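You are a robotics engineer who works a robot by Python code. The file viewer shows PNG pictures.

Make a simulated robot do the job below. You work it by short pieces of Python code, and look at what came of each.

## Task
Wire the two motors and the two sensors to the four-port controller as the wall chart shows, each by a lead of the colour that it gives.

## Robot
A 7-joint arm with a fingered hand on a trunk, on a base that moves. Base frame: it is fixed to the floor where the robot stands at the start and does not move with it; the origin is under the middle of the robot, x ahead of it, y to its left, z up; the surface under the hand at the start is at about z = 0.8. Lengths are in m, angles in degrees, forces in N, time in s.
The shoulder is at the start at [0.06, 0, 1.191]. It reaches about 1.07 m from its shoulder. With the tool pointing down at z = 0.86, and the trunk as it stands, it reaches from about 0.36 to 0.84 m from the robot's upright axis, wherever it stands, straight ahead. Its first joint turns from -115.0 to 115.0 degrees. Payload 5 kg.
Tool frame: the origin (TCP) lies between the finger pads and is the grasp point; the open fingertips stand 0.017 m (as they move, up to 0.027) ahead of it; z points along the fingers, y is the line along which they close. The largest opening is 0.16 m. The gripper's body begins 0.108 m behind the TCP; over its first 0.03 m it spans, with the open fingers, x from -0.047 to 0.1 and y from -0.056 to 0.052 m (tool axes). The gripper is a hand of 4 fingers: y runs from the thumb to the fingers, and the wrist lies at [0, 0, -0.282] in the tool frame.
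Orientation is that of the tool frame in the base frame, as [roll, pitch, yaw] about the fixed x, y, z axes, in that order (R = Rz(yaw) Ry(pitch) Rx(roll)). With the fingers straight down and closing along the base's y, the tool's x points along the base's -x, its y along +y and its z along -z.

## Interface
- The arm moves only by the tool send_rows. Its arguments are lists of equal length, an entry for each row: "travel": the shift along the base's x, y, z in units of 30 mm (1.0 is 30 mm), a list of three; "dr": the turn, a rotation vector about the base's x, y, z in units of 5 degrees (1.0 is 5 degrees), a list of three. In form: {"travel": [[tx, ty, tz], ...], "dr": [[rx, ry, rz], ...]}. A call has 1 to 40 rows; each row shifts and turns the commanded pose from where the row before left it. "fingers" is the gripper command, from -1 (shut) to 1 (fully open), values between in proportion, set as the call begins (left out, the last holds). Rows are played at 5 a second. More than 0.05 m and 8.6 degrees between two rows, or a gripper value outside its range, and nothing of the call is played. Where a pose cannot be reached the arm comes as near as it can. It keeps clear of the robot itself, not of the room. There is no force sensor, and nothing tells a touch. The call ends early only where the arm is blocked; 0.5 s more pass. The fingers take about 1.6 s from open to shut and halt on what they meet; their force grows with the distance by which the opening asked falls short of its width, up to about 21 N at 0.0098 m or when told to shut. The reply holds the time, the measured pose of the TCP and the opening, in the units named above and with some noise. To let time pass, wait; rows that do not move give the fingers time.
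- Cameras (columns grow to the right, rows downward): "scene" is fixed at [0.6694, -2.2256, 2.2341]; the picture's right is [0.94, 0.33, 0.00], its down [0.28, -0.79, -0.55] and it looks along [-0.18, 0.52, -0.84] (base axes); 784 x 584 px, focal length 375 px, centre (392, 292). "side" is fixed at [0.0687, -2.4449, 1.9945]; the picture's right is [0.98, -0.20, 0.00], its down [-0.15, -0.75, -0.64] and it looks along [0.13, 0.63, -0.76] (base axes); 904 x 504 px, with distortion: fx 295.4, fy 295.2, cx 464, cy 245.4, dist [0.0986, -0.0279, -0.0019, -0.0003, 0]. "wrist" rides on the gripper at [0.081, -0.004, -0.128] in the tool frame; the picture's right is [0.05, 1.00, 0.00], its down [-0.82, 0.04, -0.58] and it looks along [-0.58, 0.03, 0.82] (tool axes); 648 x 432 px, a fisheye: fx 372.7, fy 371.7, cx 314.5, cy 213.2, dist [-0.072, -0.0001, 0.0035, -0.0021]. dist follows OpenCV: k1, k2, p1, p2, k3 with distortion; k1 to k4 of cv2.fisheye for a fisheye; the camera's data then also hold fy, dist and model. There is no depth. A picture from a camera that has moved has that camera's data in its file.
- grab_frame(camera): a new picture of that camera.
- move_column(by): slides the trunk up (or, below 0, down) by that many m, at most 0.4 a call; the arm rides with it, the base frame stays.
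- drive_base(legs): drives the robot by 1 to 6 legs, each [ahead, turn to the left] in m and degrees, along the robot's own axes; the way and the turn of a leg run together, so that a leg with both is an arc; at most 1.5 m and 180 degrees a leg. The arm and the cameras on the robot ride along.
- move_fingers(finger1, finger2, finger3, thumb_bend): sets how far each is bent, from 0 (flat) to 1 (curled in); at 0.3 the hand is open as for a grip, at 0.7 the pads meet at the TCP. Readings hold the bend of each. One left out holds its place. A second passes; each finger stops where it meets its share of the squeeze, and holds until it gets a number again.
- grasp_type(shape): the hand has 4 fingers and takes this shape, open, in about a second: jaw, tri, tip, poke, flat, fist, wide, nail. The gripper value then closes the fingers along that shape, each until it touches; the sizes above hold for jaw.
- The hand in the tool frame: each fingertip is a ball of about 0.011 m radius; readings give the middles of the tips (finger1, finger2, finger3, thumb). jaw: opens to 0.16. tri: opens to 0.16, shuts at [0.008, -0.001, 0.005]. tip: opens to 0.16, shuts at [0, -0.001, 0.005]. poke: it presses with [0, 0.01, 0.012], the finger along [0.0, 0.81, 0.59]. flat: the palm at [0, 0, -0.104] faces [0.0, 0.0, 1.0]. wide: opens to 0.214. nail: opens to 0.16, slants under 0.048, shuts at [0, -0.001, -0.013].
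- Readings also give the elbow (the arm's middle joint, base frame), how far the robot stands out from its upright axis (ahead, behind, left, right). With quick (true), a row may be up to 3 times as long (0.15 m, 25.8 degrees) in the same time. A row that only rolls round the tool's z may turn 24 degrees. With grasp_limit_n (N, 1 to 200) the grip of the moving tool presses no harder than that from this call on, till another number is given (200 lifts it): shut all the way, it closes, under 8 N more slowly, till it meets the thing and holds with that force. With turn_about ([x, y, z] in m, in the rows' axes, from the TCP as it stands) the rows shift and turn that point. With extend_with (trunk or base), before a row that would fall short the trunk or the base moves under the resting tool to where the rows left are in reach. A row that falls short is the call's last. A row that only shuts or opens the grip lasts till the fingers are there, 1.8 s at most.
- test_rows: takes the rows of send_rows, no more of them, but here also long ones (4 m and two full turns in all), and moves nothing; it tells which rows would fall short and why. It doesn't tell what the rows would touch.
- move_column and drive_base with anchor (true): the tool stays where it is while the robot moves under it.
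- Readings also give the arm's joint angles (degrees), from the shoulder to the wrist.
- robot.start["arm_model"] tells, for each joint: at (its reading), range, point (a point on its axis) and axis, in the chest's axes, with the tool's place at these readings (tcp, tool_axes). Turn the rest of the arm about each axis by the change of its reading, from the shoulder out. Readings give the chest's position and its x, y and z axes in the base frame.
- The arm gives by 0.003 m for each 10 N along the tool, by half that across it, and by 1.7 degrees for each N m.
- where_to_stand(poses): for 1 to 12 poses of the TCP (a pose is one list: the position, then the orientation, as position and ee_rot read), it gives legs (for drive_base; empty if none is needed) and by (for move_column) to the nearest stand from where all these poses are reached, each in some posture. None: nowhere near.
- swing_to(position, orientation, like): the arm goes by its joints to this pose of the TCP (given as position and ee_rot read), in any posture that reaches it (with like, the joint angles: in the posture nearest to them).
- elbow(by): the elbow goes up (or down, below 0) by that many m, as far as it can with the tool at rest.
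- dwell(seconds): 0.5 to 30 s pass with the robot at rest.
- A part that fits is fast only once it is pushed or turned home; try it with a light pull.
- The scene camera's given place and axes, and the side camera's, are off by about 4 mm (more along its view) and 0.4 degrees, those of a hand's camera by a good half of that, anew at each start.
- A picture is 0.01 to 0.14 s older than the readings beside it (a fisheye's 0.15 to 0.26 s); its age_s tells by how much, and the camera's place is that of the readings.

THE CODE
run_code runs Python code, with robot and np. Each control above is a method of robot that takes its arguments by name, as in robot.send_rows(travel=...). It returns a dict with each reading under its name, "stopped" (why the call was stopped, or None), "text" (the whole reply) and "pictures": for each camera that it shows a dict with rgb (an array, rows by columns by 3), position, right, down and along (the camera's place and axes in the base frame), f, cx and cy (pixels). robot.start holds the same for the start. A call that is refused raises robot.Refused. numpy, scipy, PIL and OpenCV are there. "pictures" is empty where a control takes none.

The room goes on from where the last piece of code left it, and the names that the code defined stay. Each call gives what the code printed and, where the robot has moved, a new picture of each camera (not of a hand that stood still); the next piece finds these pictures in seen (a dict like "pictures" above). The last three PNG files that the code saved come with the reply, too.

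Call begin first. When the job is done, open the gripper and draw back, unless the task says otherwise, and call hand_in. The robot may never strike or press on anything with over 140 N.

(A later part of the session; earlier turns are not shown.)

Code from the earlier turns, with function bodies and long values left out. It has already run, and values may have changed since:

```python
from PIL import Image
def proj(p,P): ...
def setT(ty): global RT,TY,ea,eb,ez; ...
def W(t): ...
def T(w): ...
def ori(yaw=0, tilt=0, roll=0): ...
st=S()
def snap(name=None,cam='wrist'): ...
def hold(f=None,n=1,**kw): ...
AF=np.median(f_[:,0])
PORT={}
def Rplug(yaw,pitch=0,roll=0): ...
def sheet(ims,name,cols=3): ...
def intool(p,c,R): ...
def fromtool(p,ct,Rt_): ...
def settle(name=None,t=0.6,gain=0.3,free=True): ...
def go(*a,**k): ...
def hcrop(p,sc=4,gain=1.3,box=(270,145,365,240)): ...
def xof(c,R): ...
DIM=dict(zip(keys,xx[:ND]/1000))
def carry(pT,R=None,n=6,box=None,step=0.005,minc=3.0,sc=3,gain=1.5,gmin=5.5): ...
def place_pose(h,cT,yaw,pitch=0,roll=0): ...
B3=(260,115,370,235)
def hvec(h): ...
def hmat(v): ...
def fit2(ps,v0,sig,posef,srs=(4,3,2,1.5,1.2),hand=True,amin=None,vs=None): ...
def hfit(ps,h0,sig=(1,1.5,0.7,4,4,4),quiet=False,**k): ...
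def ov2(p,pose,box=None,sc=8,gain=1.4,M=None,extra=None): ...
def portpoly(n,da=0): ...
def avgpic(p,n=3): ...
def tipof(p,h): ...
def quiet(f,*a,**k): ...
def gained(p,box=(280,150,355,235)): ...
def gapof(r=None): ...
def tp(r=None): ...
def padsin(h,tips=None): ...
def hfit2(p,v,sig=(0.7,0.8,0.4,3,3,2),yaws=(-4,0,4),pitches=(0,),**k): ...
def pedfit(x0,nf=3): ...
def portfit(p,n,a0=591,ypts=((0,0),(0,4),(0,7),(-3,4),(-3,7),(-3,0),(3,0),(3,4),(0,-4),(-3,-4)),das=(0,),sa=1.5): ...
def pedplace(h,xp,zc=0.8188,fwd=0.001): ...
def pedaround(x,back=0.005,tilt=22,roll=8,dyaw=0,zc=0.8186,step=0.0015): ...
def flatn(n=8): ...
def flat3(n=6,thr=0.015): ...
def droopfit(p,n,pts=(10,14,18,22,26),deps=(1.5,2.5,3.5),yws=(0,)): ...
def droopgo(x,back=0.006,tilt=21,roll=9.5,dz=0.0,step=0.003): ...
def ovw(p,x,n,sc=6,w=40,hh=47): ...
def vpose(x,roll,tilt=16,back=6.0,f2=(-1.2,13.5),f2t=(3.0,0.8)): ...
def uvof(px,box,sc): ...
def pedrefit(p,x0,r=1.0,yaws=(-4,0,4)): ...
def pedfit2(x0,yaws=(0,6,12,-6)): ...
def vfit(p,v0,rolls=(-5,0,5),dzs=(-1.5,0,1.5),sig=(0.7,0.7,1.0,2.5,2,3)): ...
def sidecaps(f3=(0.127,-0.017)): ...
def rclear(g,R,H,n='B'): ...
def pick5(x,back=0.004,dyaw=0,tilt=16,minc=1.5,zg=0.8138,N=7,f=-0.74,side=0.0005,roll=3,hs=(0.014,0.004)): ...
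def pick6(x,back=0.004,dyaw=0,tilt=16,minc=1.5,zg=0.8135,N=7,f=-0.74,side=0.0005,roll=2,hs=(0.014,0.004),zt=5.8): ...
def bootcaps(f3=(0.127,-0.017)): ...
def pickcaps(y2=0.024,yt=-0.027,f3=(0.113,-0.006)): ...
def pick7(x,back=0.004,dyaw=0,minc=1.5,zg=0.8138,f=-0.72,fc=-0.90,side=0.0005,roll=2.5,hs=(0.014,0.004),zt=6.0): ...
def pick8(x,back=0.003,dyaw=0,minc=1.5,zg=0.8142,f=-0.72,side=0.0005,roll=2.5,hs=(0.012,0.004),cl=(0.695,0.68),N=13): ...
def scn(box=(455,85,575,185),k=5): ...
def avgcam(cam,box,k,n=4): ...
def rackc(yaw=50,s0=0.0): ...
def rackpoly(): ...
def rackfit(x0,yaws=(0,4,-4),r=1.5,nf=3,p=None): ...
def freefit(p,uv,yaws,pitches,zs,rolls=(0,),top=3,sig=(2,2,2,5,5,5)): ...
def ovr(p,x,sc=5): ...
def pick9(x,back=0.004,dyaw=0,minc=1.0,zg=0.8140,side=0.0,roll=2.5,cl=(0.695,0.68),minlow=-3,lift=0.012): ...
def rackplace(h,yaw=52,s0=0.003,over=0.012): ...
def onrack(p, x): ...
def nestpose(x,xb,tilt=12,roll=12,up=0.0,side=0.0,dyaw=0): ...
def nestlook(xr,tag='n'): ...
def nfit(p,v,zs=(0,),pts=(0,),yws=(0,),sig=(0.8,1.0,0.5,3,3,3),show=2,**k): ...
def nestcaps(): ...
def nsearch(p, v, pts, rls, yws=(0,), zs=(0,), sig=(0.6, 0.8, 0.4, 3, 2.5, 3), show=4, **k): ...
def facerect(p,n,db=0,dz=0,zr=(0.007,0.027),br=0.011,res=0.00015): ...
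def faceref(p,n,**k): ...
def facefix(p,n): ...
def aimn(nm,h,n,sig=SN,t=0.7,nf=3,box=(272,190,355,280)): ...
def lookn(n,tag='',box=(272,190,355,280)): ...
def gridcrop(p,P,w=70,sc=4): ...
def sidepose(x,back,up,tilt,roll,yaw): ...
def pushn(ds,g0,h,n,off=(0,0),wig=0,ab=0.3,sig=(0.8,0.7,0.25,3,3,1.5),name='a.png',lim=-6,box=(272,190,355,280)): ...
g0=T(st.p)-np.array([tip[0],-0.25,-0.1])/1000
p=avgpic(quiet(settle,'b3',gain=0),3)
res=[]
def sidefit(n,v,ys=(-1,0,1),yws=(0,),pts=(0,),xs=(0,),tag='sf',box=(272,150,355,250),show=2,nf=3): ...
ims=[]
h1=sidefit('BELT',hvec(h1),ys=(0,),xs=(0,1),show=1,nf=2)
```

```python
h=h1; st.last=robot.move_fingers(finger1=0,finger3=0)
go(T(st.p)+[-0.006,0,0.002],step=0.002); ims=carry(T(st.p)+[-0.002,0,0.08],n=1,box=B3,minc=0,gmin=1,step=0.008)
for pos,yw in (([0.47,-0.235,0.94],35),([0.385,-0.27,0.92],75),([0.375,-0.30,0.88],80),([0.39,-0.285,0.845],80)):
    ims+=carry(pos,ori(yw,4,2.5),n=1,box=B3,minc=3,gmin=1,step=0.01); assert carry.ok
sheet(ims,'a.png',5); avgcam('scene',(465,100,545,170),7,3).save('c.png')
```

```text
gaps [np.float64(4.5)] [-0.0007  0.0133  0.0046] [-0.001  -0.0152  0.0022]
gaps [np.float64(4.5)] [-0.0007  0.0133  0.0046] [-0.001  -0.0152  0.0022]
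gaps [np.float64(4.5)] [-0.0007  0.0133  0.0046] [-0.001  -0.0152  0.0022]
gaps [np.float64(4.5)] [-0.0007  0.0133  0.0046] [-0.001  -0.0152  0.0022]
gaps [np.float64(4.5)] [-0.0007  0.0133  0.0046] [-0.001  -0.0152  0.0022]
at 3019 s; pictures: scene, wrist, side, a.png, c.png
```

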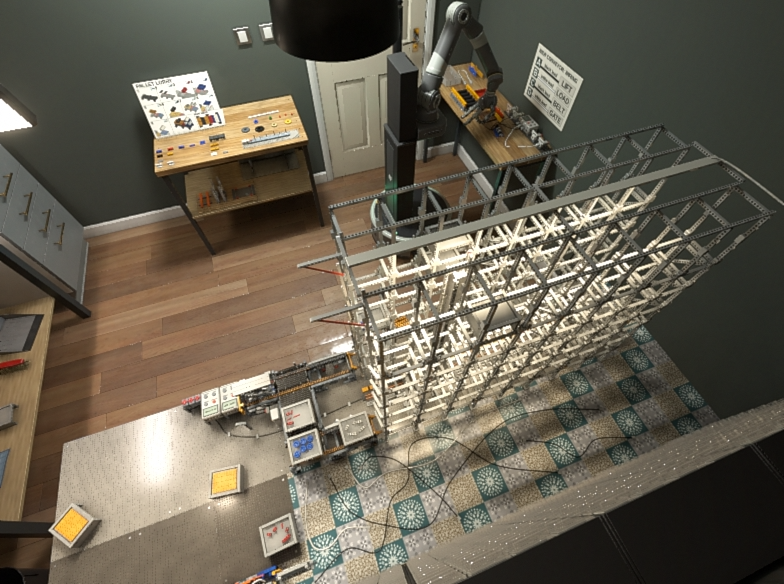

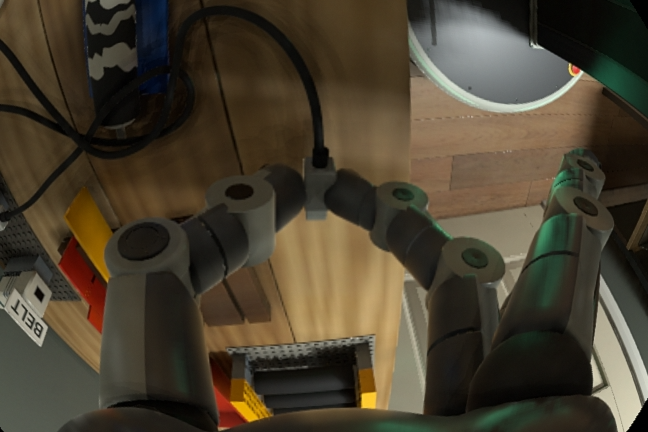

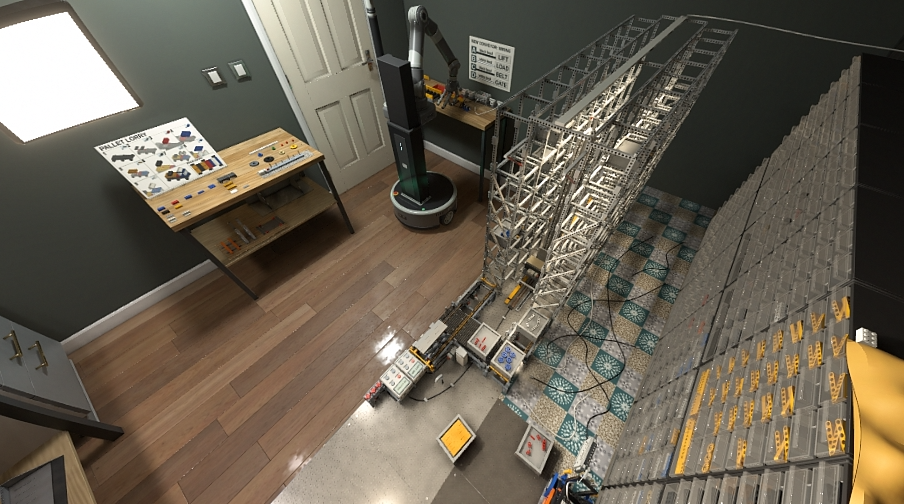

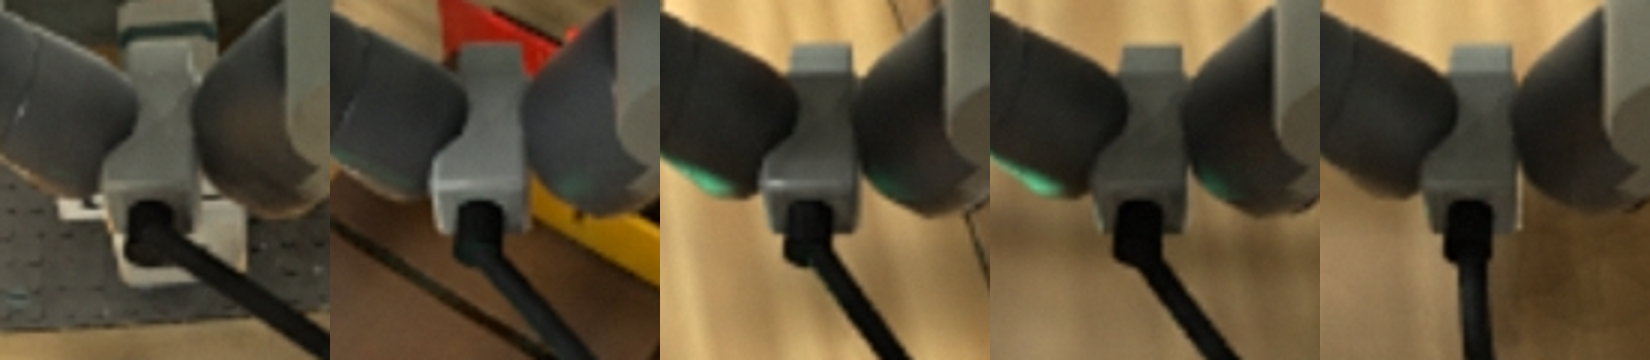

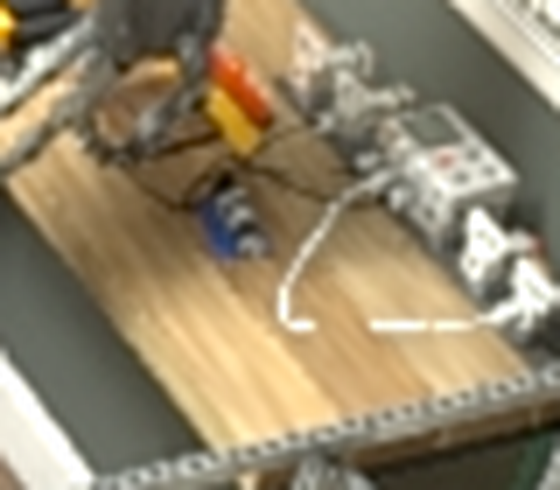

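```python
p=avgpic(quiet(settle,'g3'),3); h=hfit2(p,hvec(h),yaws=(-2,0,2),pitches=(0,)); v=hvec(h); h=hfit([gained(p)],hmat([v[0],1.0,v[2],v[3],-0.5,v[5]]),sig=(0.7,0.6,0.3,2.5,2,1.5)); S=[ov2(gained(p),fromtool(p,*h),box=B3,sc=3,gain=1.0)]
for c,yw in (([0.40,-0.275,0.822],70),([0.425,-0.258,0.828],60),(rackc(52,0.001)+[0,0,0.007],54)):
    g,R=place_pose(h,np.array(c),yw); carry(g,R,n=1,box=B3,minc=0.5,gmin=1,step=0.004); S.append(Image.fromarray(gained(snap())['rgb'].astype(np.uint8)).crop((40,0,440,270)).resize((540,364)))
sheet(S,'c.png',4)
```

```text
h [ 2.   0.7  6.3 -9.8 -2.7 -4.8] n 32 med 0.12 pads [ 1.8 12.5  3.2] [  3.  -16.1   3.3]
hand xyz,pitch,yaw,roll [ 2.01  1.19  6.27 -9.94 -0.08 -6.31] sd [0.19 0.05 0.28 0.41 0.25 0.98] n 37 med 0.19
gaps [np.float64(4.5)] [-0.0007  0.0133  0.0046] [-0.001  -0.0152  0.0022]
gaps [np.float64(4.5)] [-0.0007  0.0133  0.0046] [-0.001  -0.0152  0.0022]
clear {'th/pallet': 2.1, 'f2/pallet': 4.9}
gaps [np.float64(4.5)] [-0.0007  0.0133  0.0046] [-0.001  -0.0152  0.0022]
at 3025 s; pictures: scene, wrist, side
```

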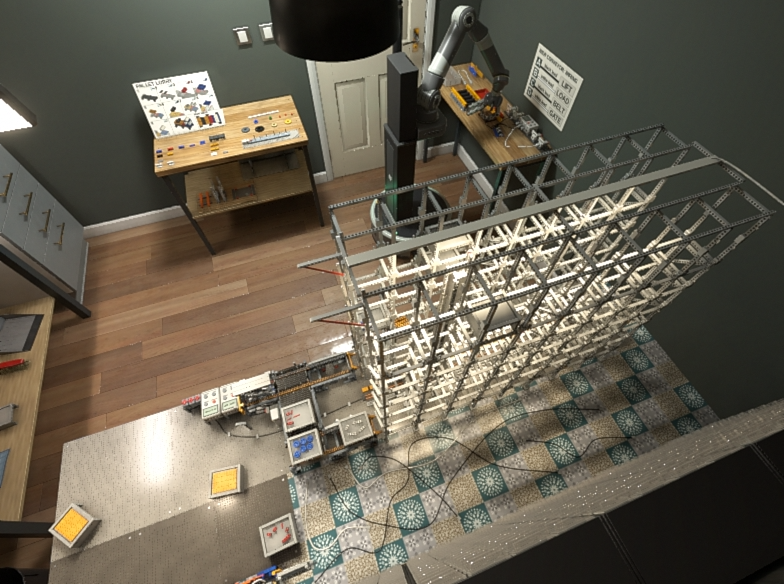

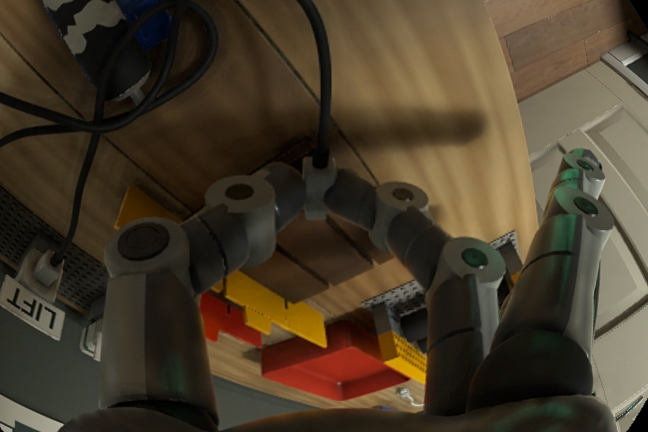

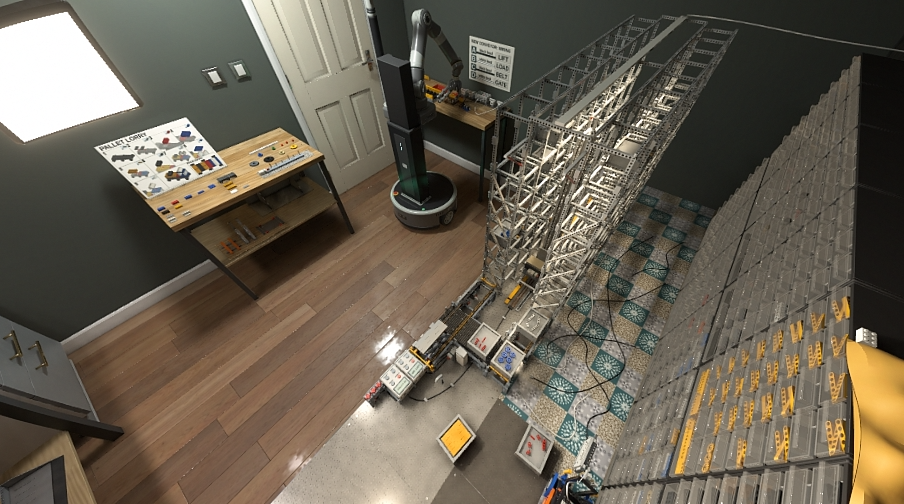

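```python
import inspect
p=avgpic(settle('g',gain=0),2); print(np.round(hvec(h),1),gapof())
print(np.round(xof(*fromtool(p,*h)),1), np.round(rackc(52,0.001)*1000,1))
Image.fromarray(gained(p)['rgb']).rotate(180).resize((1296,864)).save('a.png')
print(T(st.p))
```

```text
g T [ 0.4436 -0.2416  0.8348] dev [-3.5  1.3  1.4] rot [ 0.2 -0.1 -0.2] f2 [-0.0007, 0.0133, 0.0046] th [-0.001, -0.0152, 0.0022] J [-27, 31, -31, 119, -123, -48, 15]
[ 2.   1.2  6.3 -9.9 -0.1 -6.3] 4.5
[ 441.5 -241.1  828.5   53.8    0.2    0. ] [ 445.  -242.5  820. ]
[ 0.44705629 -0.24285308  0.83340225]
at 3025 s; pictures: scene, wrist, side, a.png
```

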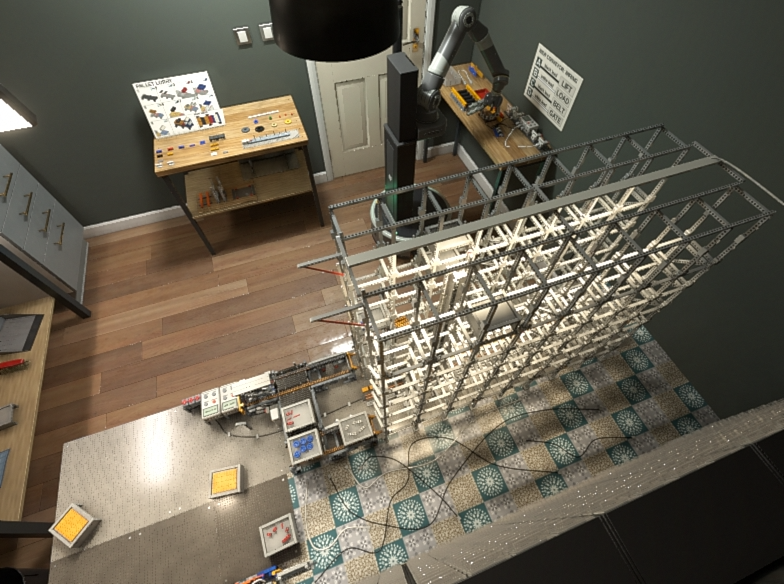

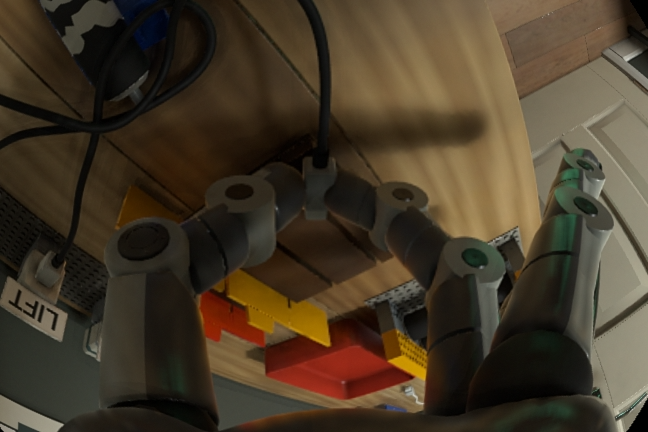

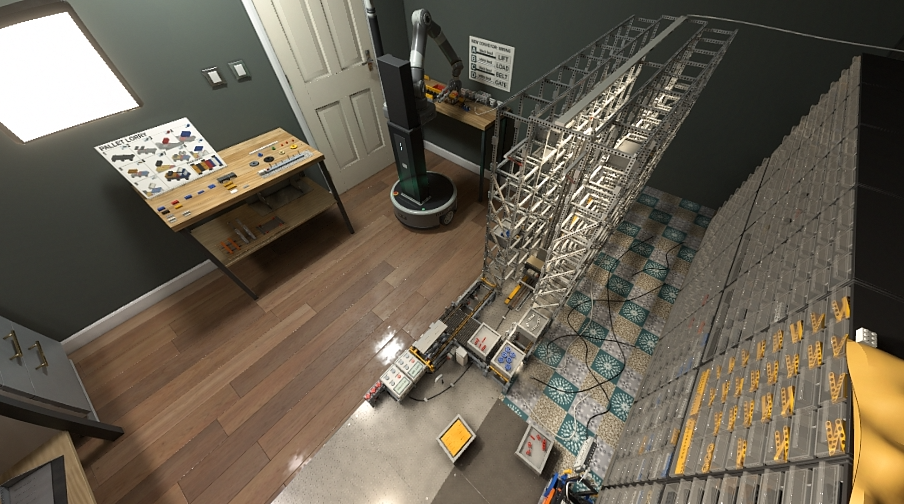

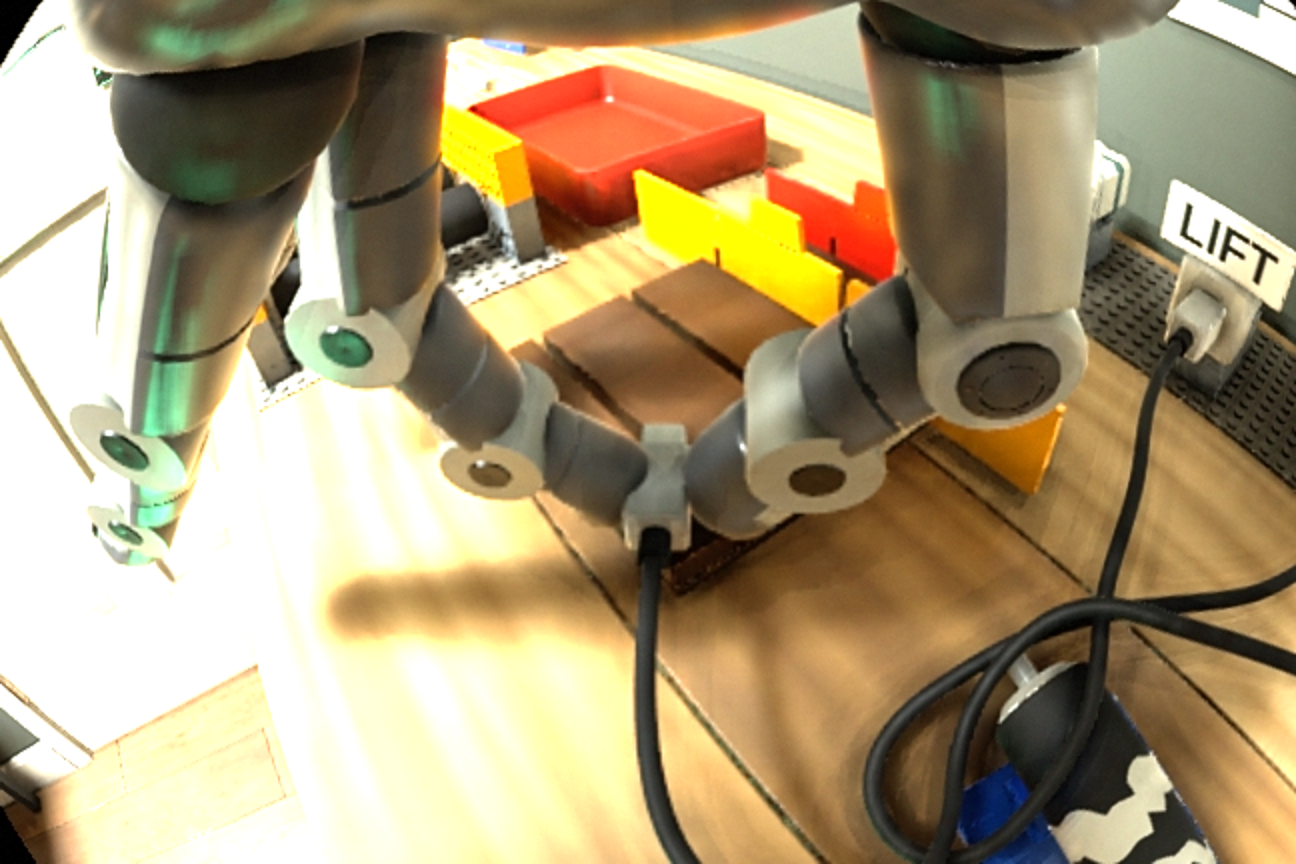

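```python
g=T(st.p)
go(g+[0.003,-0.0005,-0.002],step=0.001)
p=avgpic(settle('g',gain=0),2); print(np.round(xof(*fromtool(p,*h)),1))
go(g+[0.003,-0.0005,-0.004],step=0.001)
p=avgpic(settle('g',gain=0),2); print(np.round(xof(*fromtool(p,*h)),1))
h=hfit([gained(p)],h,sig=(0.7,1.0,0.3,3,3,1.5)); x=xof(*fromtool(p,*h)); print(np.round(x,1))
sheet([ovr(p,x),hcrop(gained(p),4,1.0,B3)],'a.png',2)
```

```text
g T [ 0.4452 -0.2427  0.8331] dev [-4.8  0.6  1.7] rot [ 0.1 -0.2 -0.3] f2 [-0.0003, 0.0138, 0.0061] th [0.0002, -0.0148, 0.0013] J [-27, 32, -31, 119, -123, -48, 15]
[ 443.2 -242.3  826.8   53.7    0.1   -0.1]
g T [ 0.4456 -0.2428  0.8318] dev [-4.5  0.5  2.4] rot [ 0.  -0.3 -0.3] f2 [0.0, 0.0142, 0.0057] th [0.0002, -0.0148, 0.0013] J [-27, 32, -31, 119, -123, -48, 14]
[ 443.6 -242.4  825.4   53.7    0.2   -0.2]
hand xyz,pitch,yaw,roll [ 1.56  2.81  6.11 -9.38 -1.93 -6.79] sd [0.19 0.06 0.28 0.45 0.25 1.19] n 34 med 0.13
[ 442.5 -241.1  825.8   51.8    0.6   -0.7]
at 3029 s; pictures: scene, wrist, side, a.png
```

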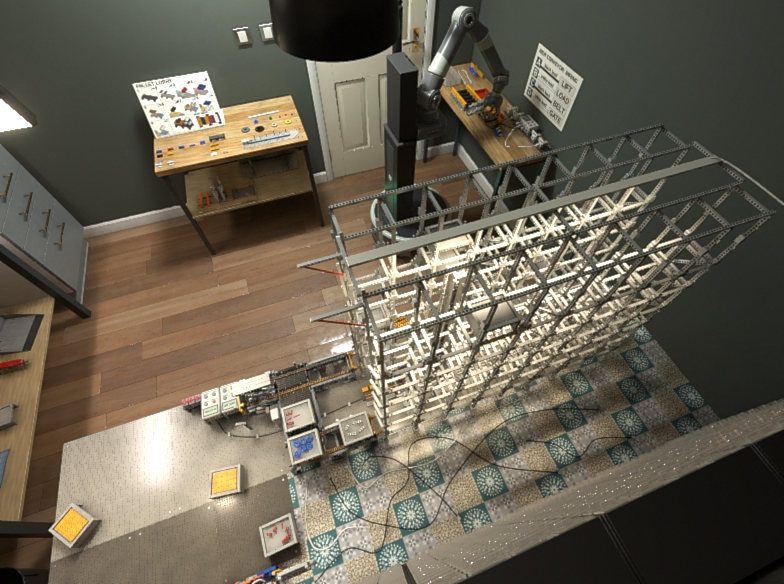

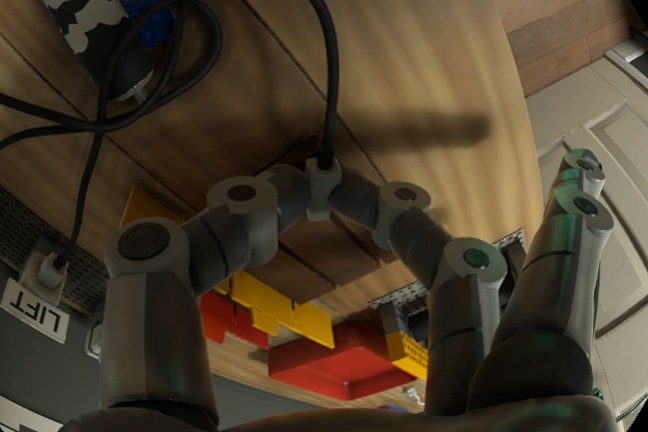

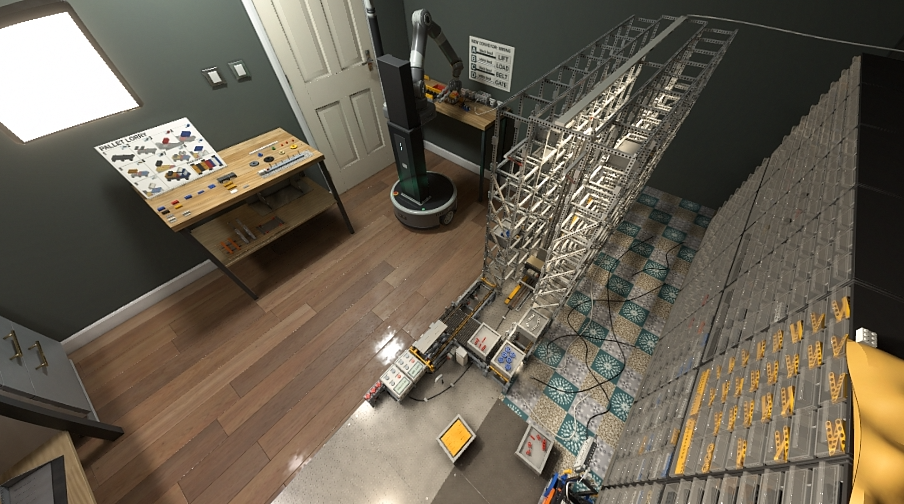

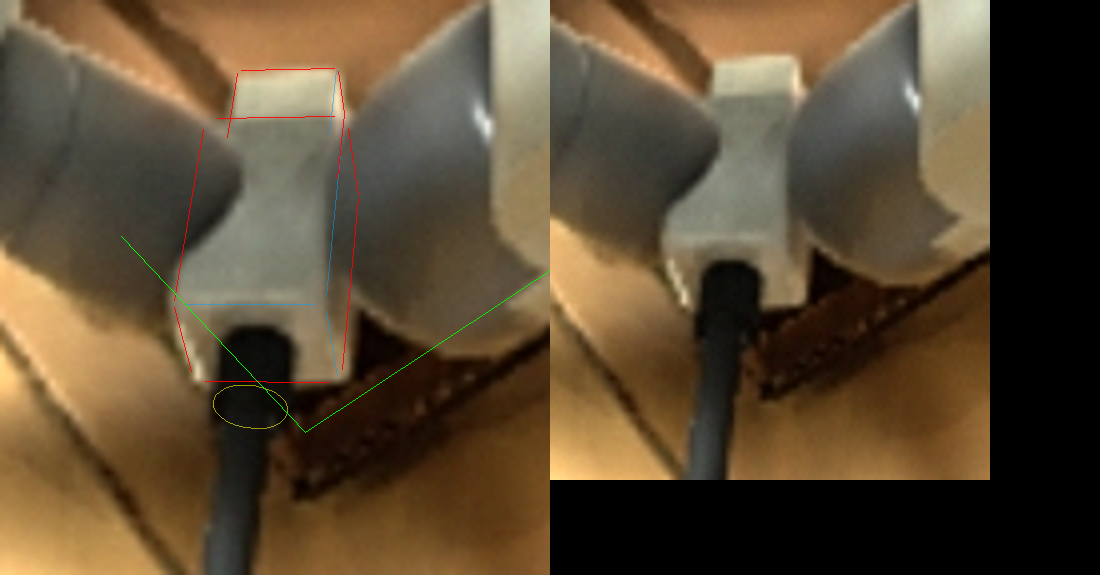

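```python
go(T(st.p)+[0.0005,0,0.0012],step=0.001)
hold(-0.82,3,grasp_limit_n=200); print(gapof(),st.last['bend'])
p=avgpic(settle('g',gain=0),2)
sheet([hcrop(gained(p),5,1.0,B3)],'a.png',1)
```

```text
6.5 [0.05, 0.67, 0.0, 0.67]
g T [ 0.4489 -0.243   0.8315] dev [-3.3  0.7  1.9] rot [ 0.  -0.2 -0.2] f2 [0.0002, 0.016, 0.0052] th [0.0003, -0.015, 0.0021] J [-27, 32, -31, 119, -123, -48, 15]
at 3031 s; pictures: scene, wrist, side, a.png
```

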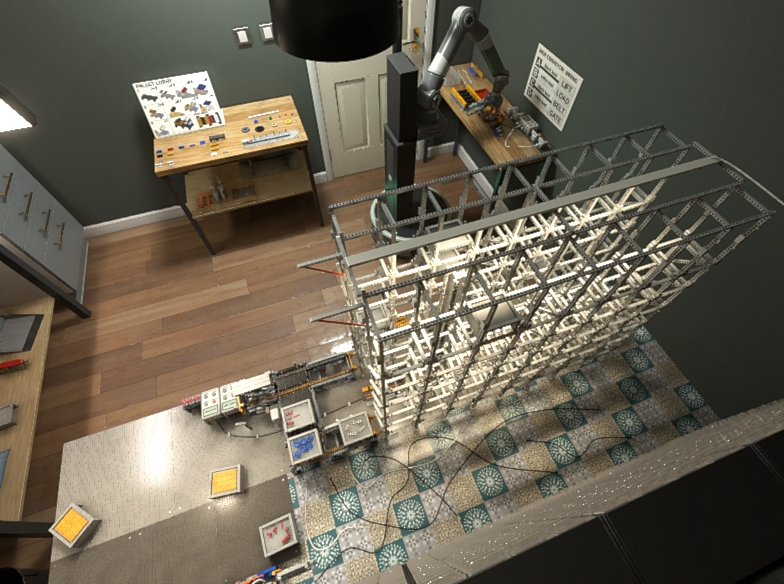

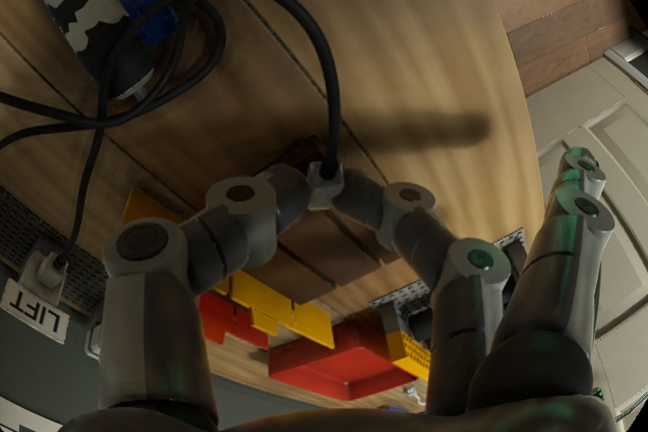

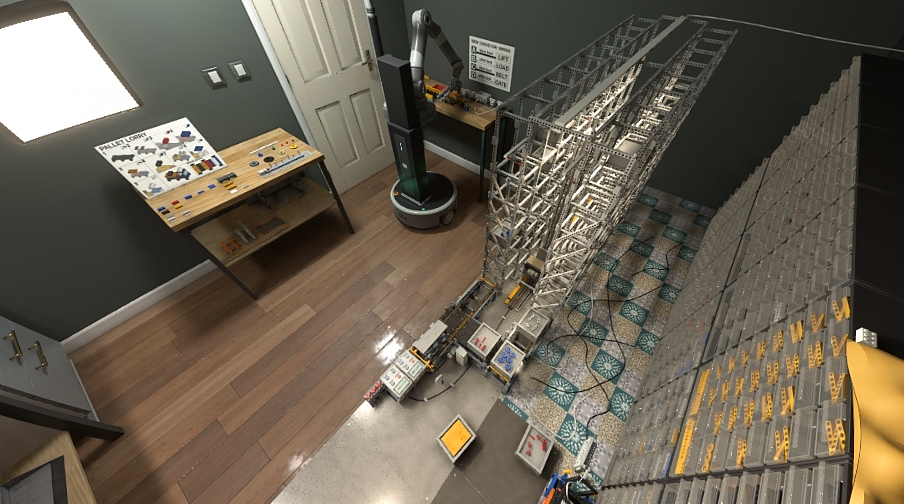

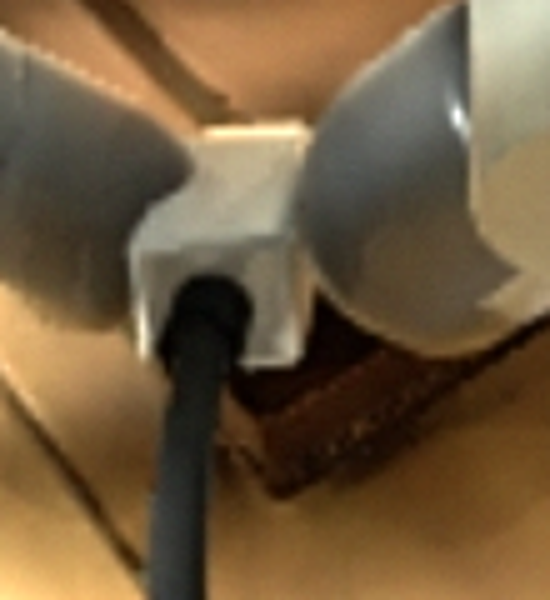

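```python
uv=proj(p,W(np.array([0.4455,-0.2415,0.825])))
print(uv)
x=freefit(p,uv+[0,-2],(50,58),(-15,-28,-40),(824,827))
sheet([ovr(p,x),hcrop(gained(p),4,1.0,B3)],'a.png',2)
Image.fromarray(gained(p)['rgb']).rotate(180).resize((1296,864)).save('b.png')
```

```text
[321.48689709 183.52679257]
  s 116 n 33 [ 443.6 -244.3  829.8   52.6  -22.1   -2.1]
  s 112 n 34 [ 443.6 -244.2  829.7   52.6  -22.3   -2.2]
  s 110 n 23 [ 442.9 -243.4  826.5   60.5  -40.2   -9. ]
at 3031 s; pictures: a.png, b.png
```

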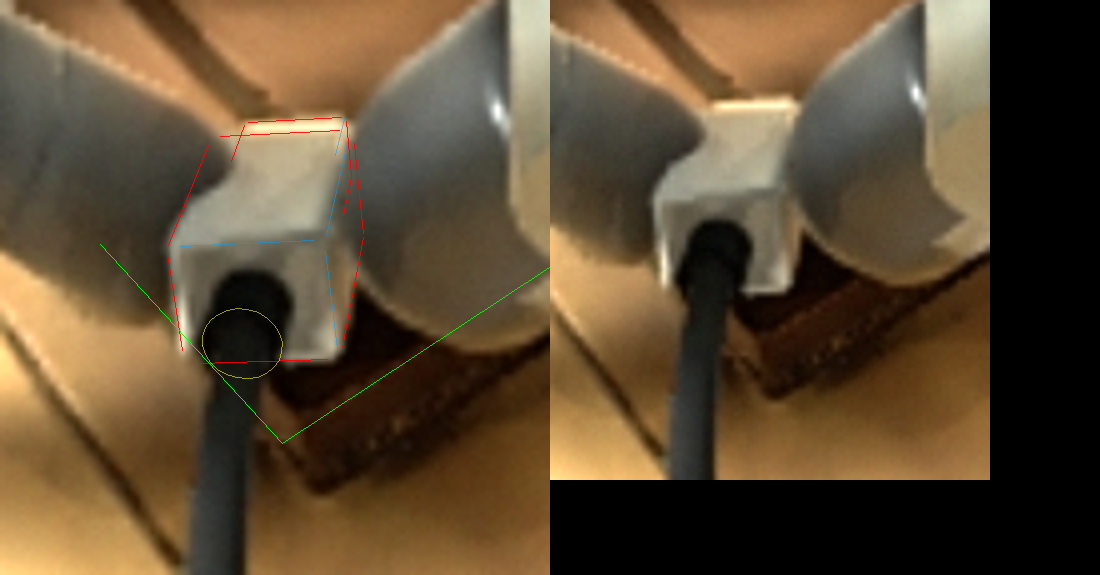

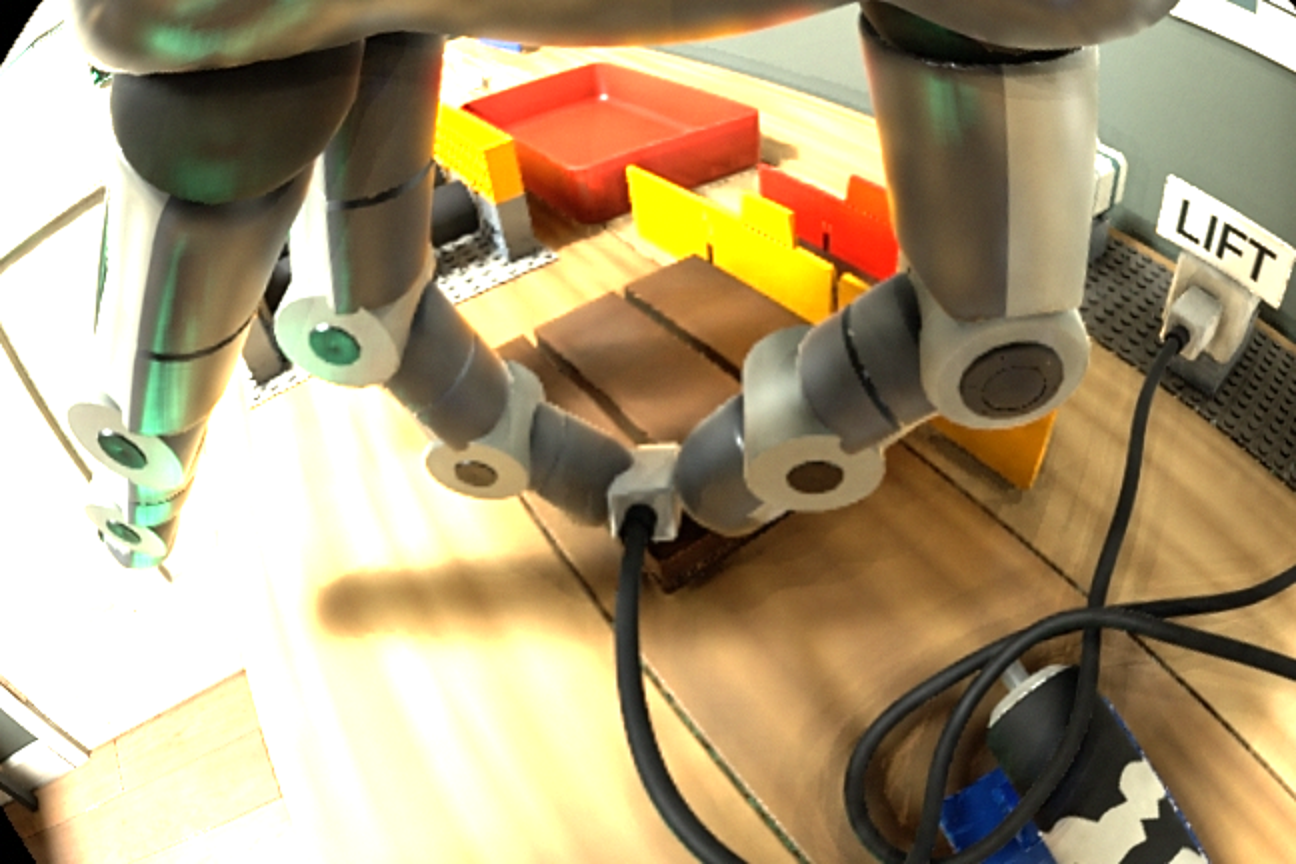

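```python
ims=[]
for f in (-0.79,-0.76):
    hold(f,3,grasp_limit_n=200); print(gapof(),st.last['bend'])
    p=avgpic(settle('g',gain=0),2); ims.append(hcrop(gained(p),5,1.0,B3))
sheet(ims,'a.png',2)
Image.fromarray(gained(p)['rgb']).rotate(180).resize((1296,864)).save('b.png')
```

```text
9.5 [0.06, 0.67, 0.0, 0.66]
g T [ 0.4459 -0.2415  0.8334] dev [-4.7  1.8  2.8] rot [ 0.1 -0.2 -0.1] f2 [-0.0003, 0.0166, 0.0043] th [-0.0002, -0.0169, 0.0022] J [-27, 32, -31, 119, -123, -48, 14]
14.7 [0.08, 0.66, 0.0, 0.65]
g T [ 0.4492 -0.2435  0.8317] dev [-2.8 -0.4  2.2] rot [ 0.1 -0.4 -0.3] f2 [0.0008, 0.0183, 0.0052] th [0.0005, -0.0204, 0.0029] J [-27, 32, -31, 119, -123, -48, 14]
at 3035 s; pictures: scene, wrist, side, a.png, b.png
```

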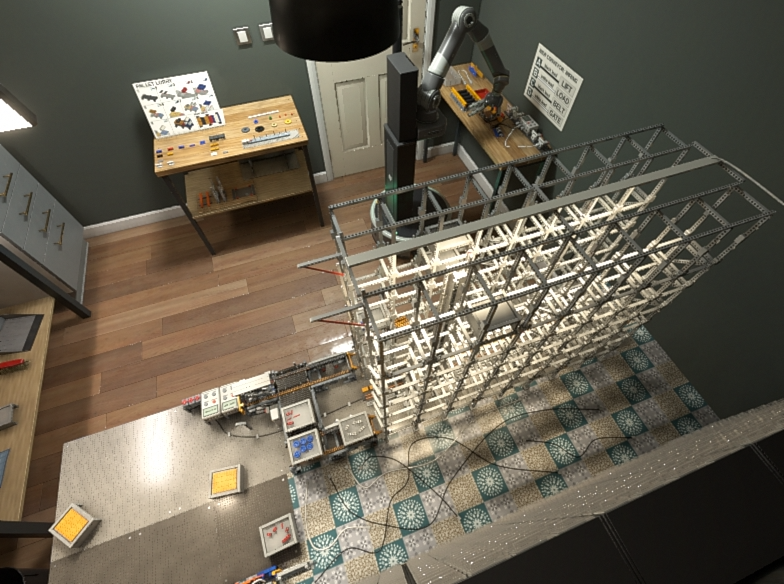

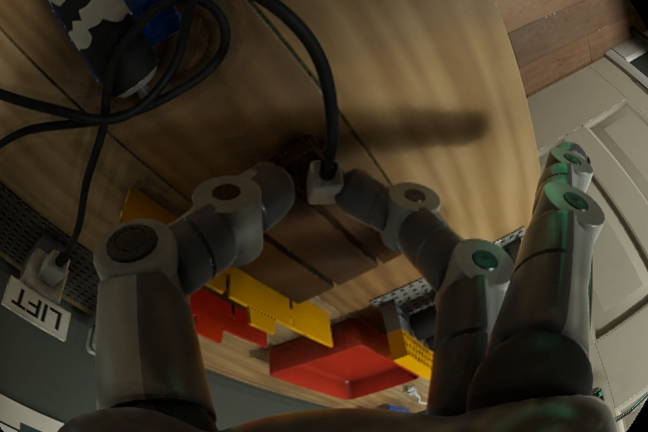

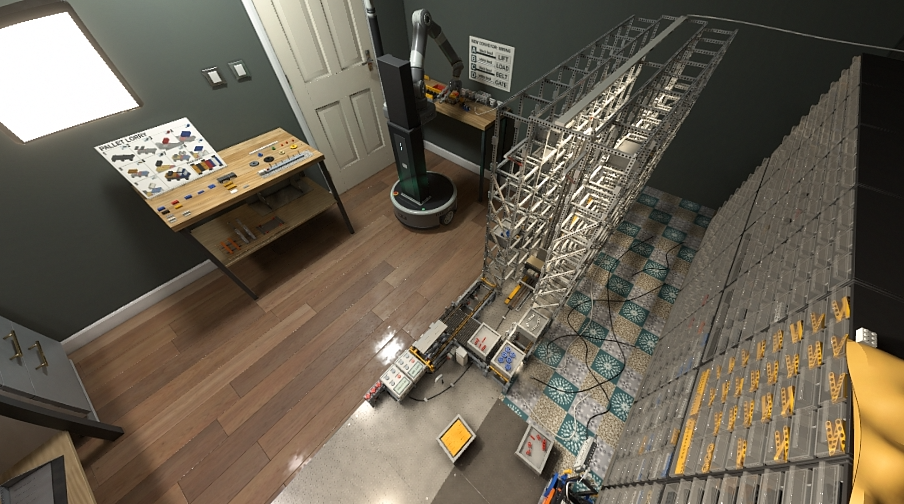

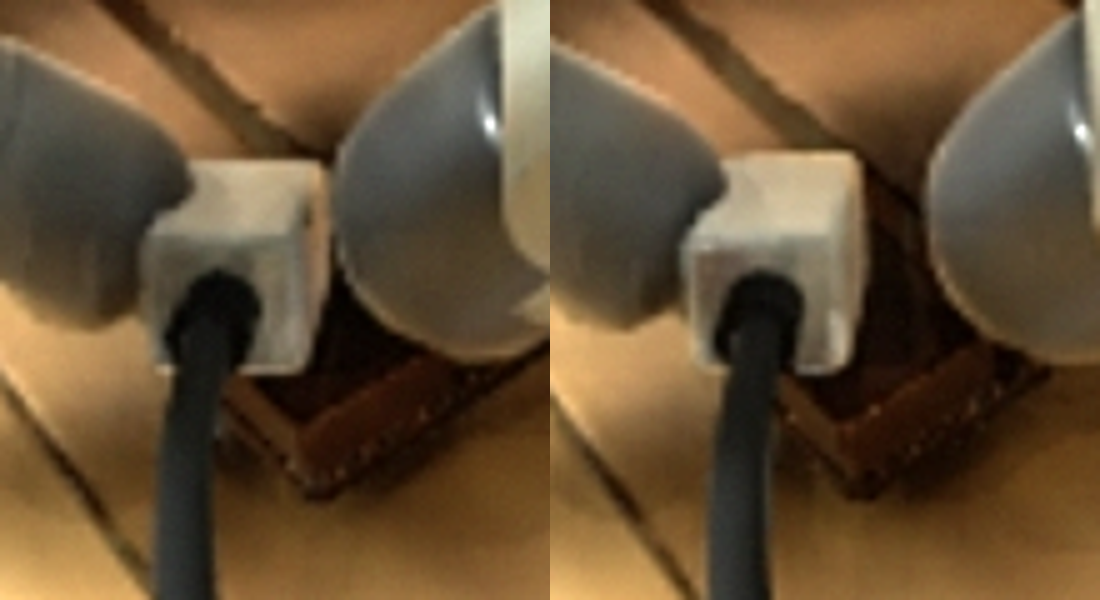

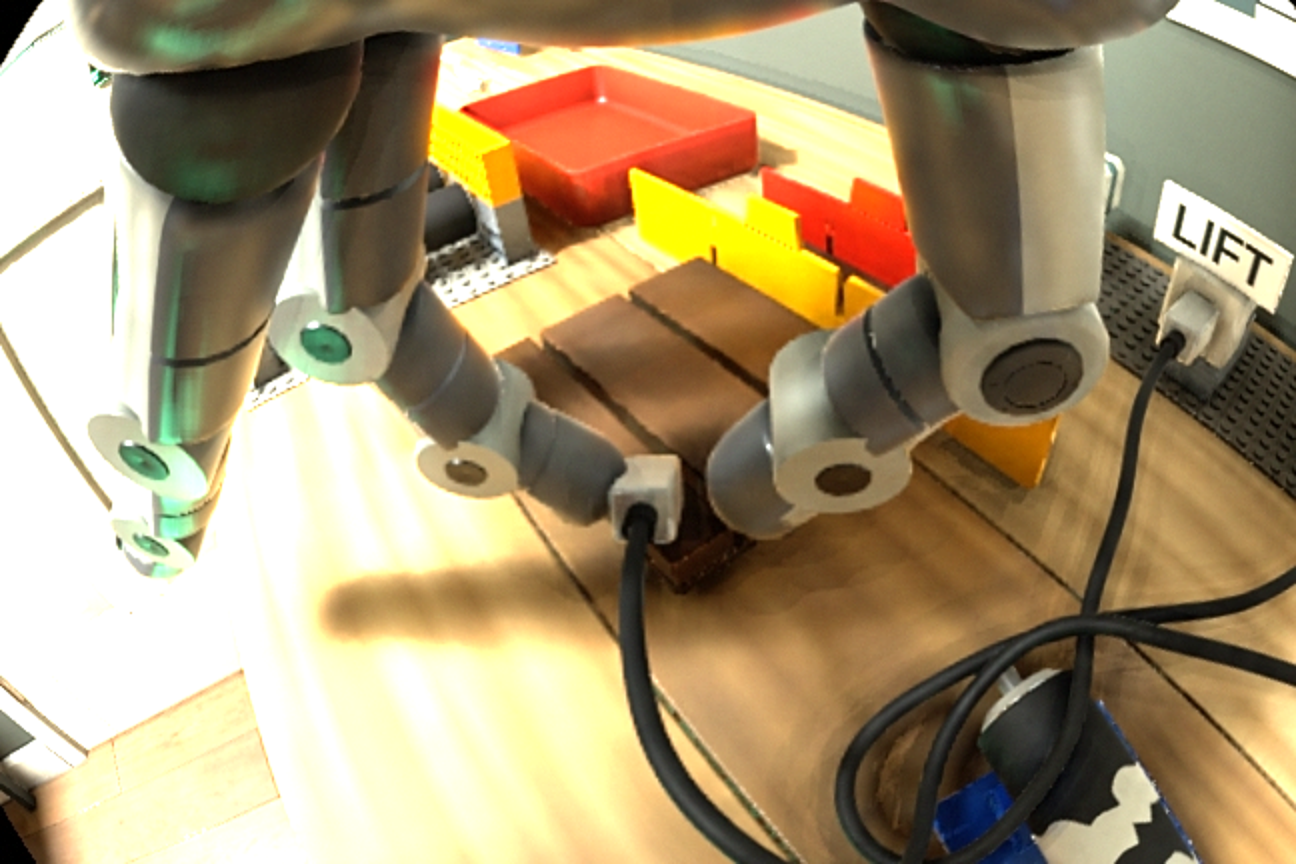

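```python
print(DIM)
x=freefit(p,(324,183),(48,55),(-28,-36,-44),(826,829,832))
hh=intool(p,W(x[:3]/1000),Rplug(*x[3:])); print(np.round(hvec(hh),1),*padsin(hh))
Rp=RT.T@Rplug(*x[3:]); 
for sx,sz,nm in [(0.01085+DIM['l'],-0.004,'nose bottom'),(0.01085,-0.00555,'body front bottom'),(-0.01085,-0.00555,'rear bottom')]:
    print(nm,np.round(x[:3]+Rp@np.array([sx,0,sz])*1000,1))
sheet([ovr(p,x),hcrop(gained(p),4,1.0,B3)],'a.png',2)
```

```text
{'L': 0.0217, 'W': np.float64(0.012799091533018774), 'H': np.float64(0.011075877361825743), 'l': 0.0081, 'w': np.float64(0.009308691072152991), 'h': 0.0062, 'r': np.float64(0.0012113528574884099), 'rn': np.float64(0.0004), 'oz': 0.0}
  s 138 n 41 [ 443.2 -245.7  830.1   54.6  -28.1    2.4]
  s 133 n 42 [ 443.2 -245.7  830.    54.6  -28.1    2.2]
  s 132 n 42 [ 444.  -244.1  828.1   54.4  -27.8    0.5]
[  5.6   3.4   1.  -38.2  -2.1  -3.4] [ 5.8 15.2  0.6] [  6.1 -23.6   0.3]
nose bottom [ 451.6 -233.5  817.6]
body front bottom [ 447.  -239.9  820.1]
rear bottom [ 435.9 -255.5  830.3]
at 3035 s; pictures: a.png
```

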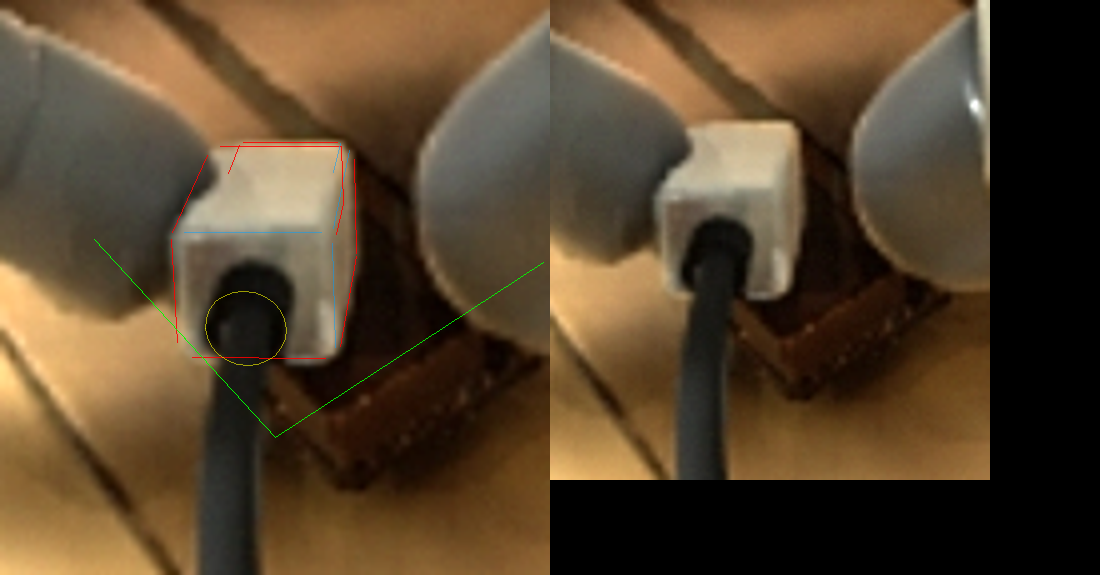

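```python
def trk(hh,tag='t',sig=(1.5,1.5,0.6,4,4,4),Rprev=None):
    p=avgpic(quiet(settle,tag,gain=0,free=False),2); q=gained(p); best=None
    cands=[hh] if not isinstance(hh,list) else hh
    for c in cands:
        v=hvec(c)
        for dp in (0,-6,6):
            h2=hfit([q],hmat(v+np.array([0,0,0,dp,0,0])),sig=sig,quiet=True,srs=(4,3,2,1.5,1.2)); s=fit2.n/(fit2.med+0.15)
            if best is None or s>best[0]: best=(s,h2)
    h2=best[1]; x=xof(*fromtool(p,*h2)); Rp=RT.T@Rplug(*x[3:]); nb=x[:3]+Rp@np.array([0.01085+0.0081,0,-0.0031])*1000
    print('s %.0f'%best[0],'x',np.round(x,1),'nosebot',np.round(nb,1),'h',np.round(hvec(h2),1),*padsin(h2),'dev',np.round(p['dev'],1))
    trk.im=ovr(p,x); trk.p=p; return h2,x
hh,x=trk(hh)
ims=[trk.im]
ux=(RT.T@Rplug(*x[3:]))[:,0]; uy=(RT.T@Rplug(*x[3:]))[:,1]
for k in range(2):
    d=-ux*0.003+uy*0.0007
    p0=T(st.p); go(p0+d,step=0.001)
    hp=(hh[0]-st.R.T@RT@d,hh[1])
    hh,x=trk([hh,hp]); ims.append(trk.im)
sheet(ims,'a.png',3)
```

```text
s 117 x [ 442.2 -246.1  831.5   55.   -28.     4.2] nosebot [ 450.8 -233.5  819.9] h [  5.5   3.4   1.1 -38.3  -1.7  -1.6] [ 5.8 15.1  0.1] [  6.2 -23.2   1.2] dev [-2.3 -0.7  2.6]
s 134 x [ 441.6 -244.   830.1   52.4  -27.6   -0.3] nosebot [ 451.  -231.8  818.6] h [  2.2   2.7   2.5 -37.6  -4.1  -5.2] [ 1.6 15.8  0.1] [  3.1 -21.4   0. ] dev [-3.5  0.7  0.6]
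s 155 x [ 440.  -243.4  829.7   52.6  -27.4   -0.4] nosebot [ 449.4 -231.2  818.2] h [  0.    3.2   4.  -37.2  -4.1  -5.4] [ 0.3 17.2  0.5] [  2.  -24.6  -1.8] dev [-3.8  0.7 -0.2]
at 3039 s; pictures: scene, wrist, side, a.png
```

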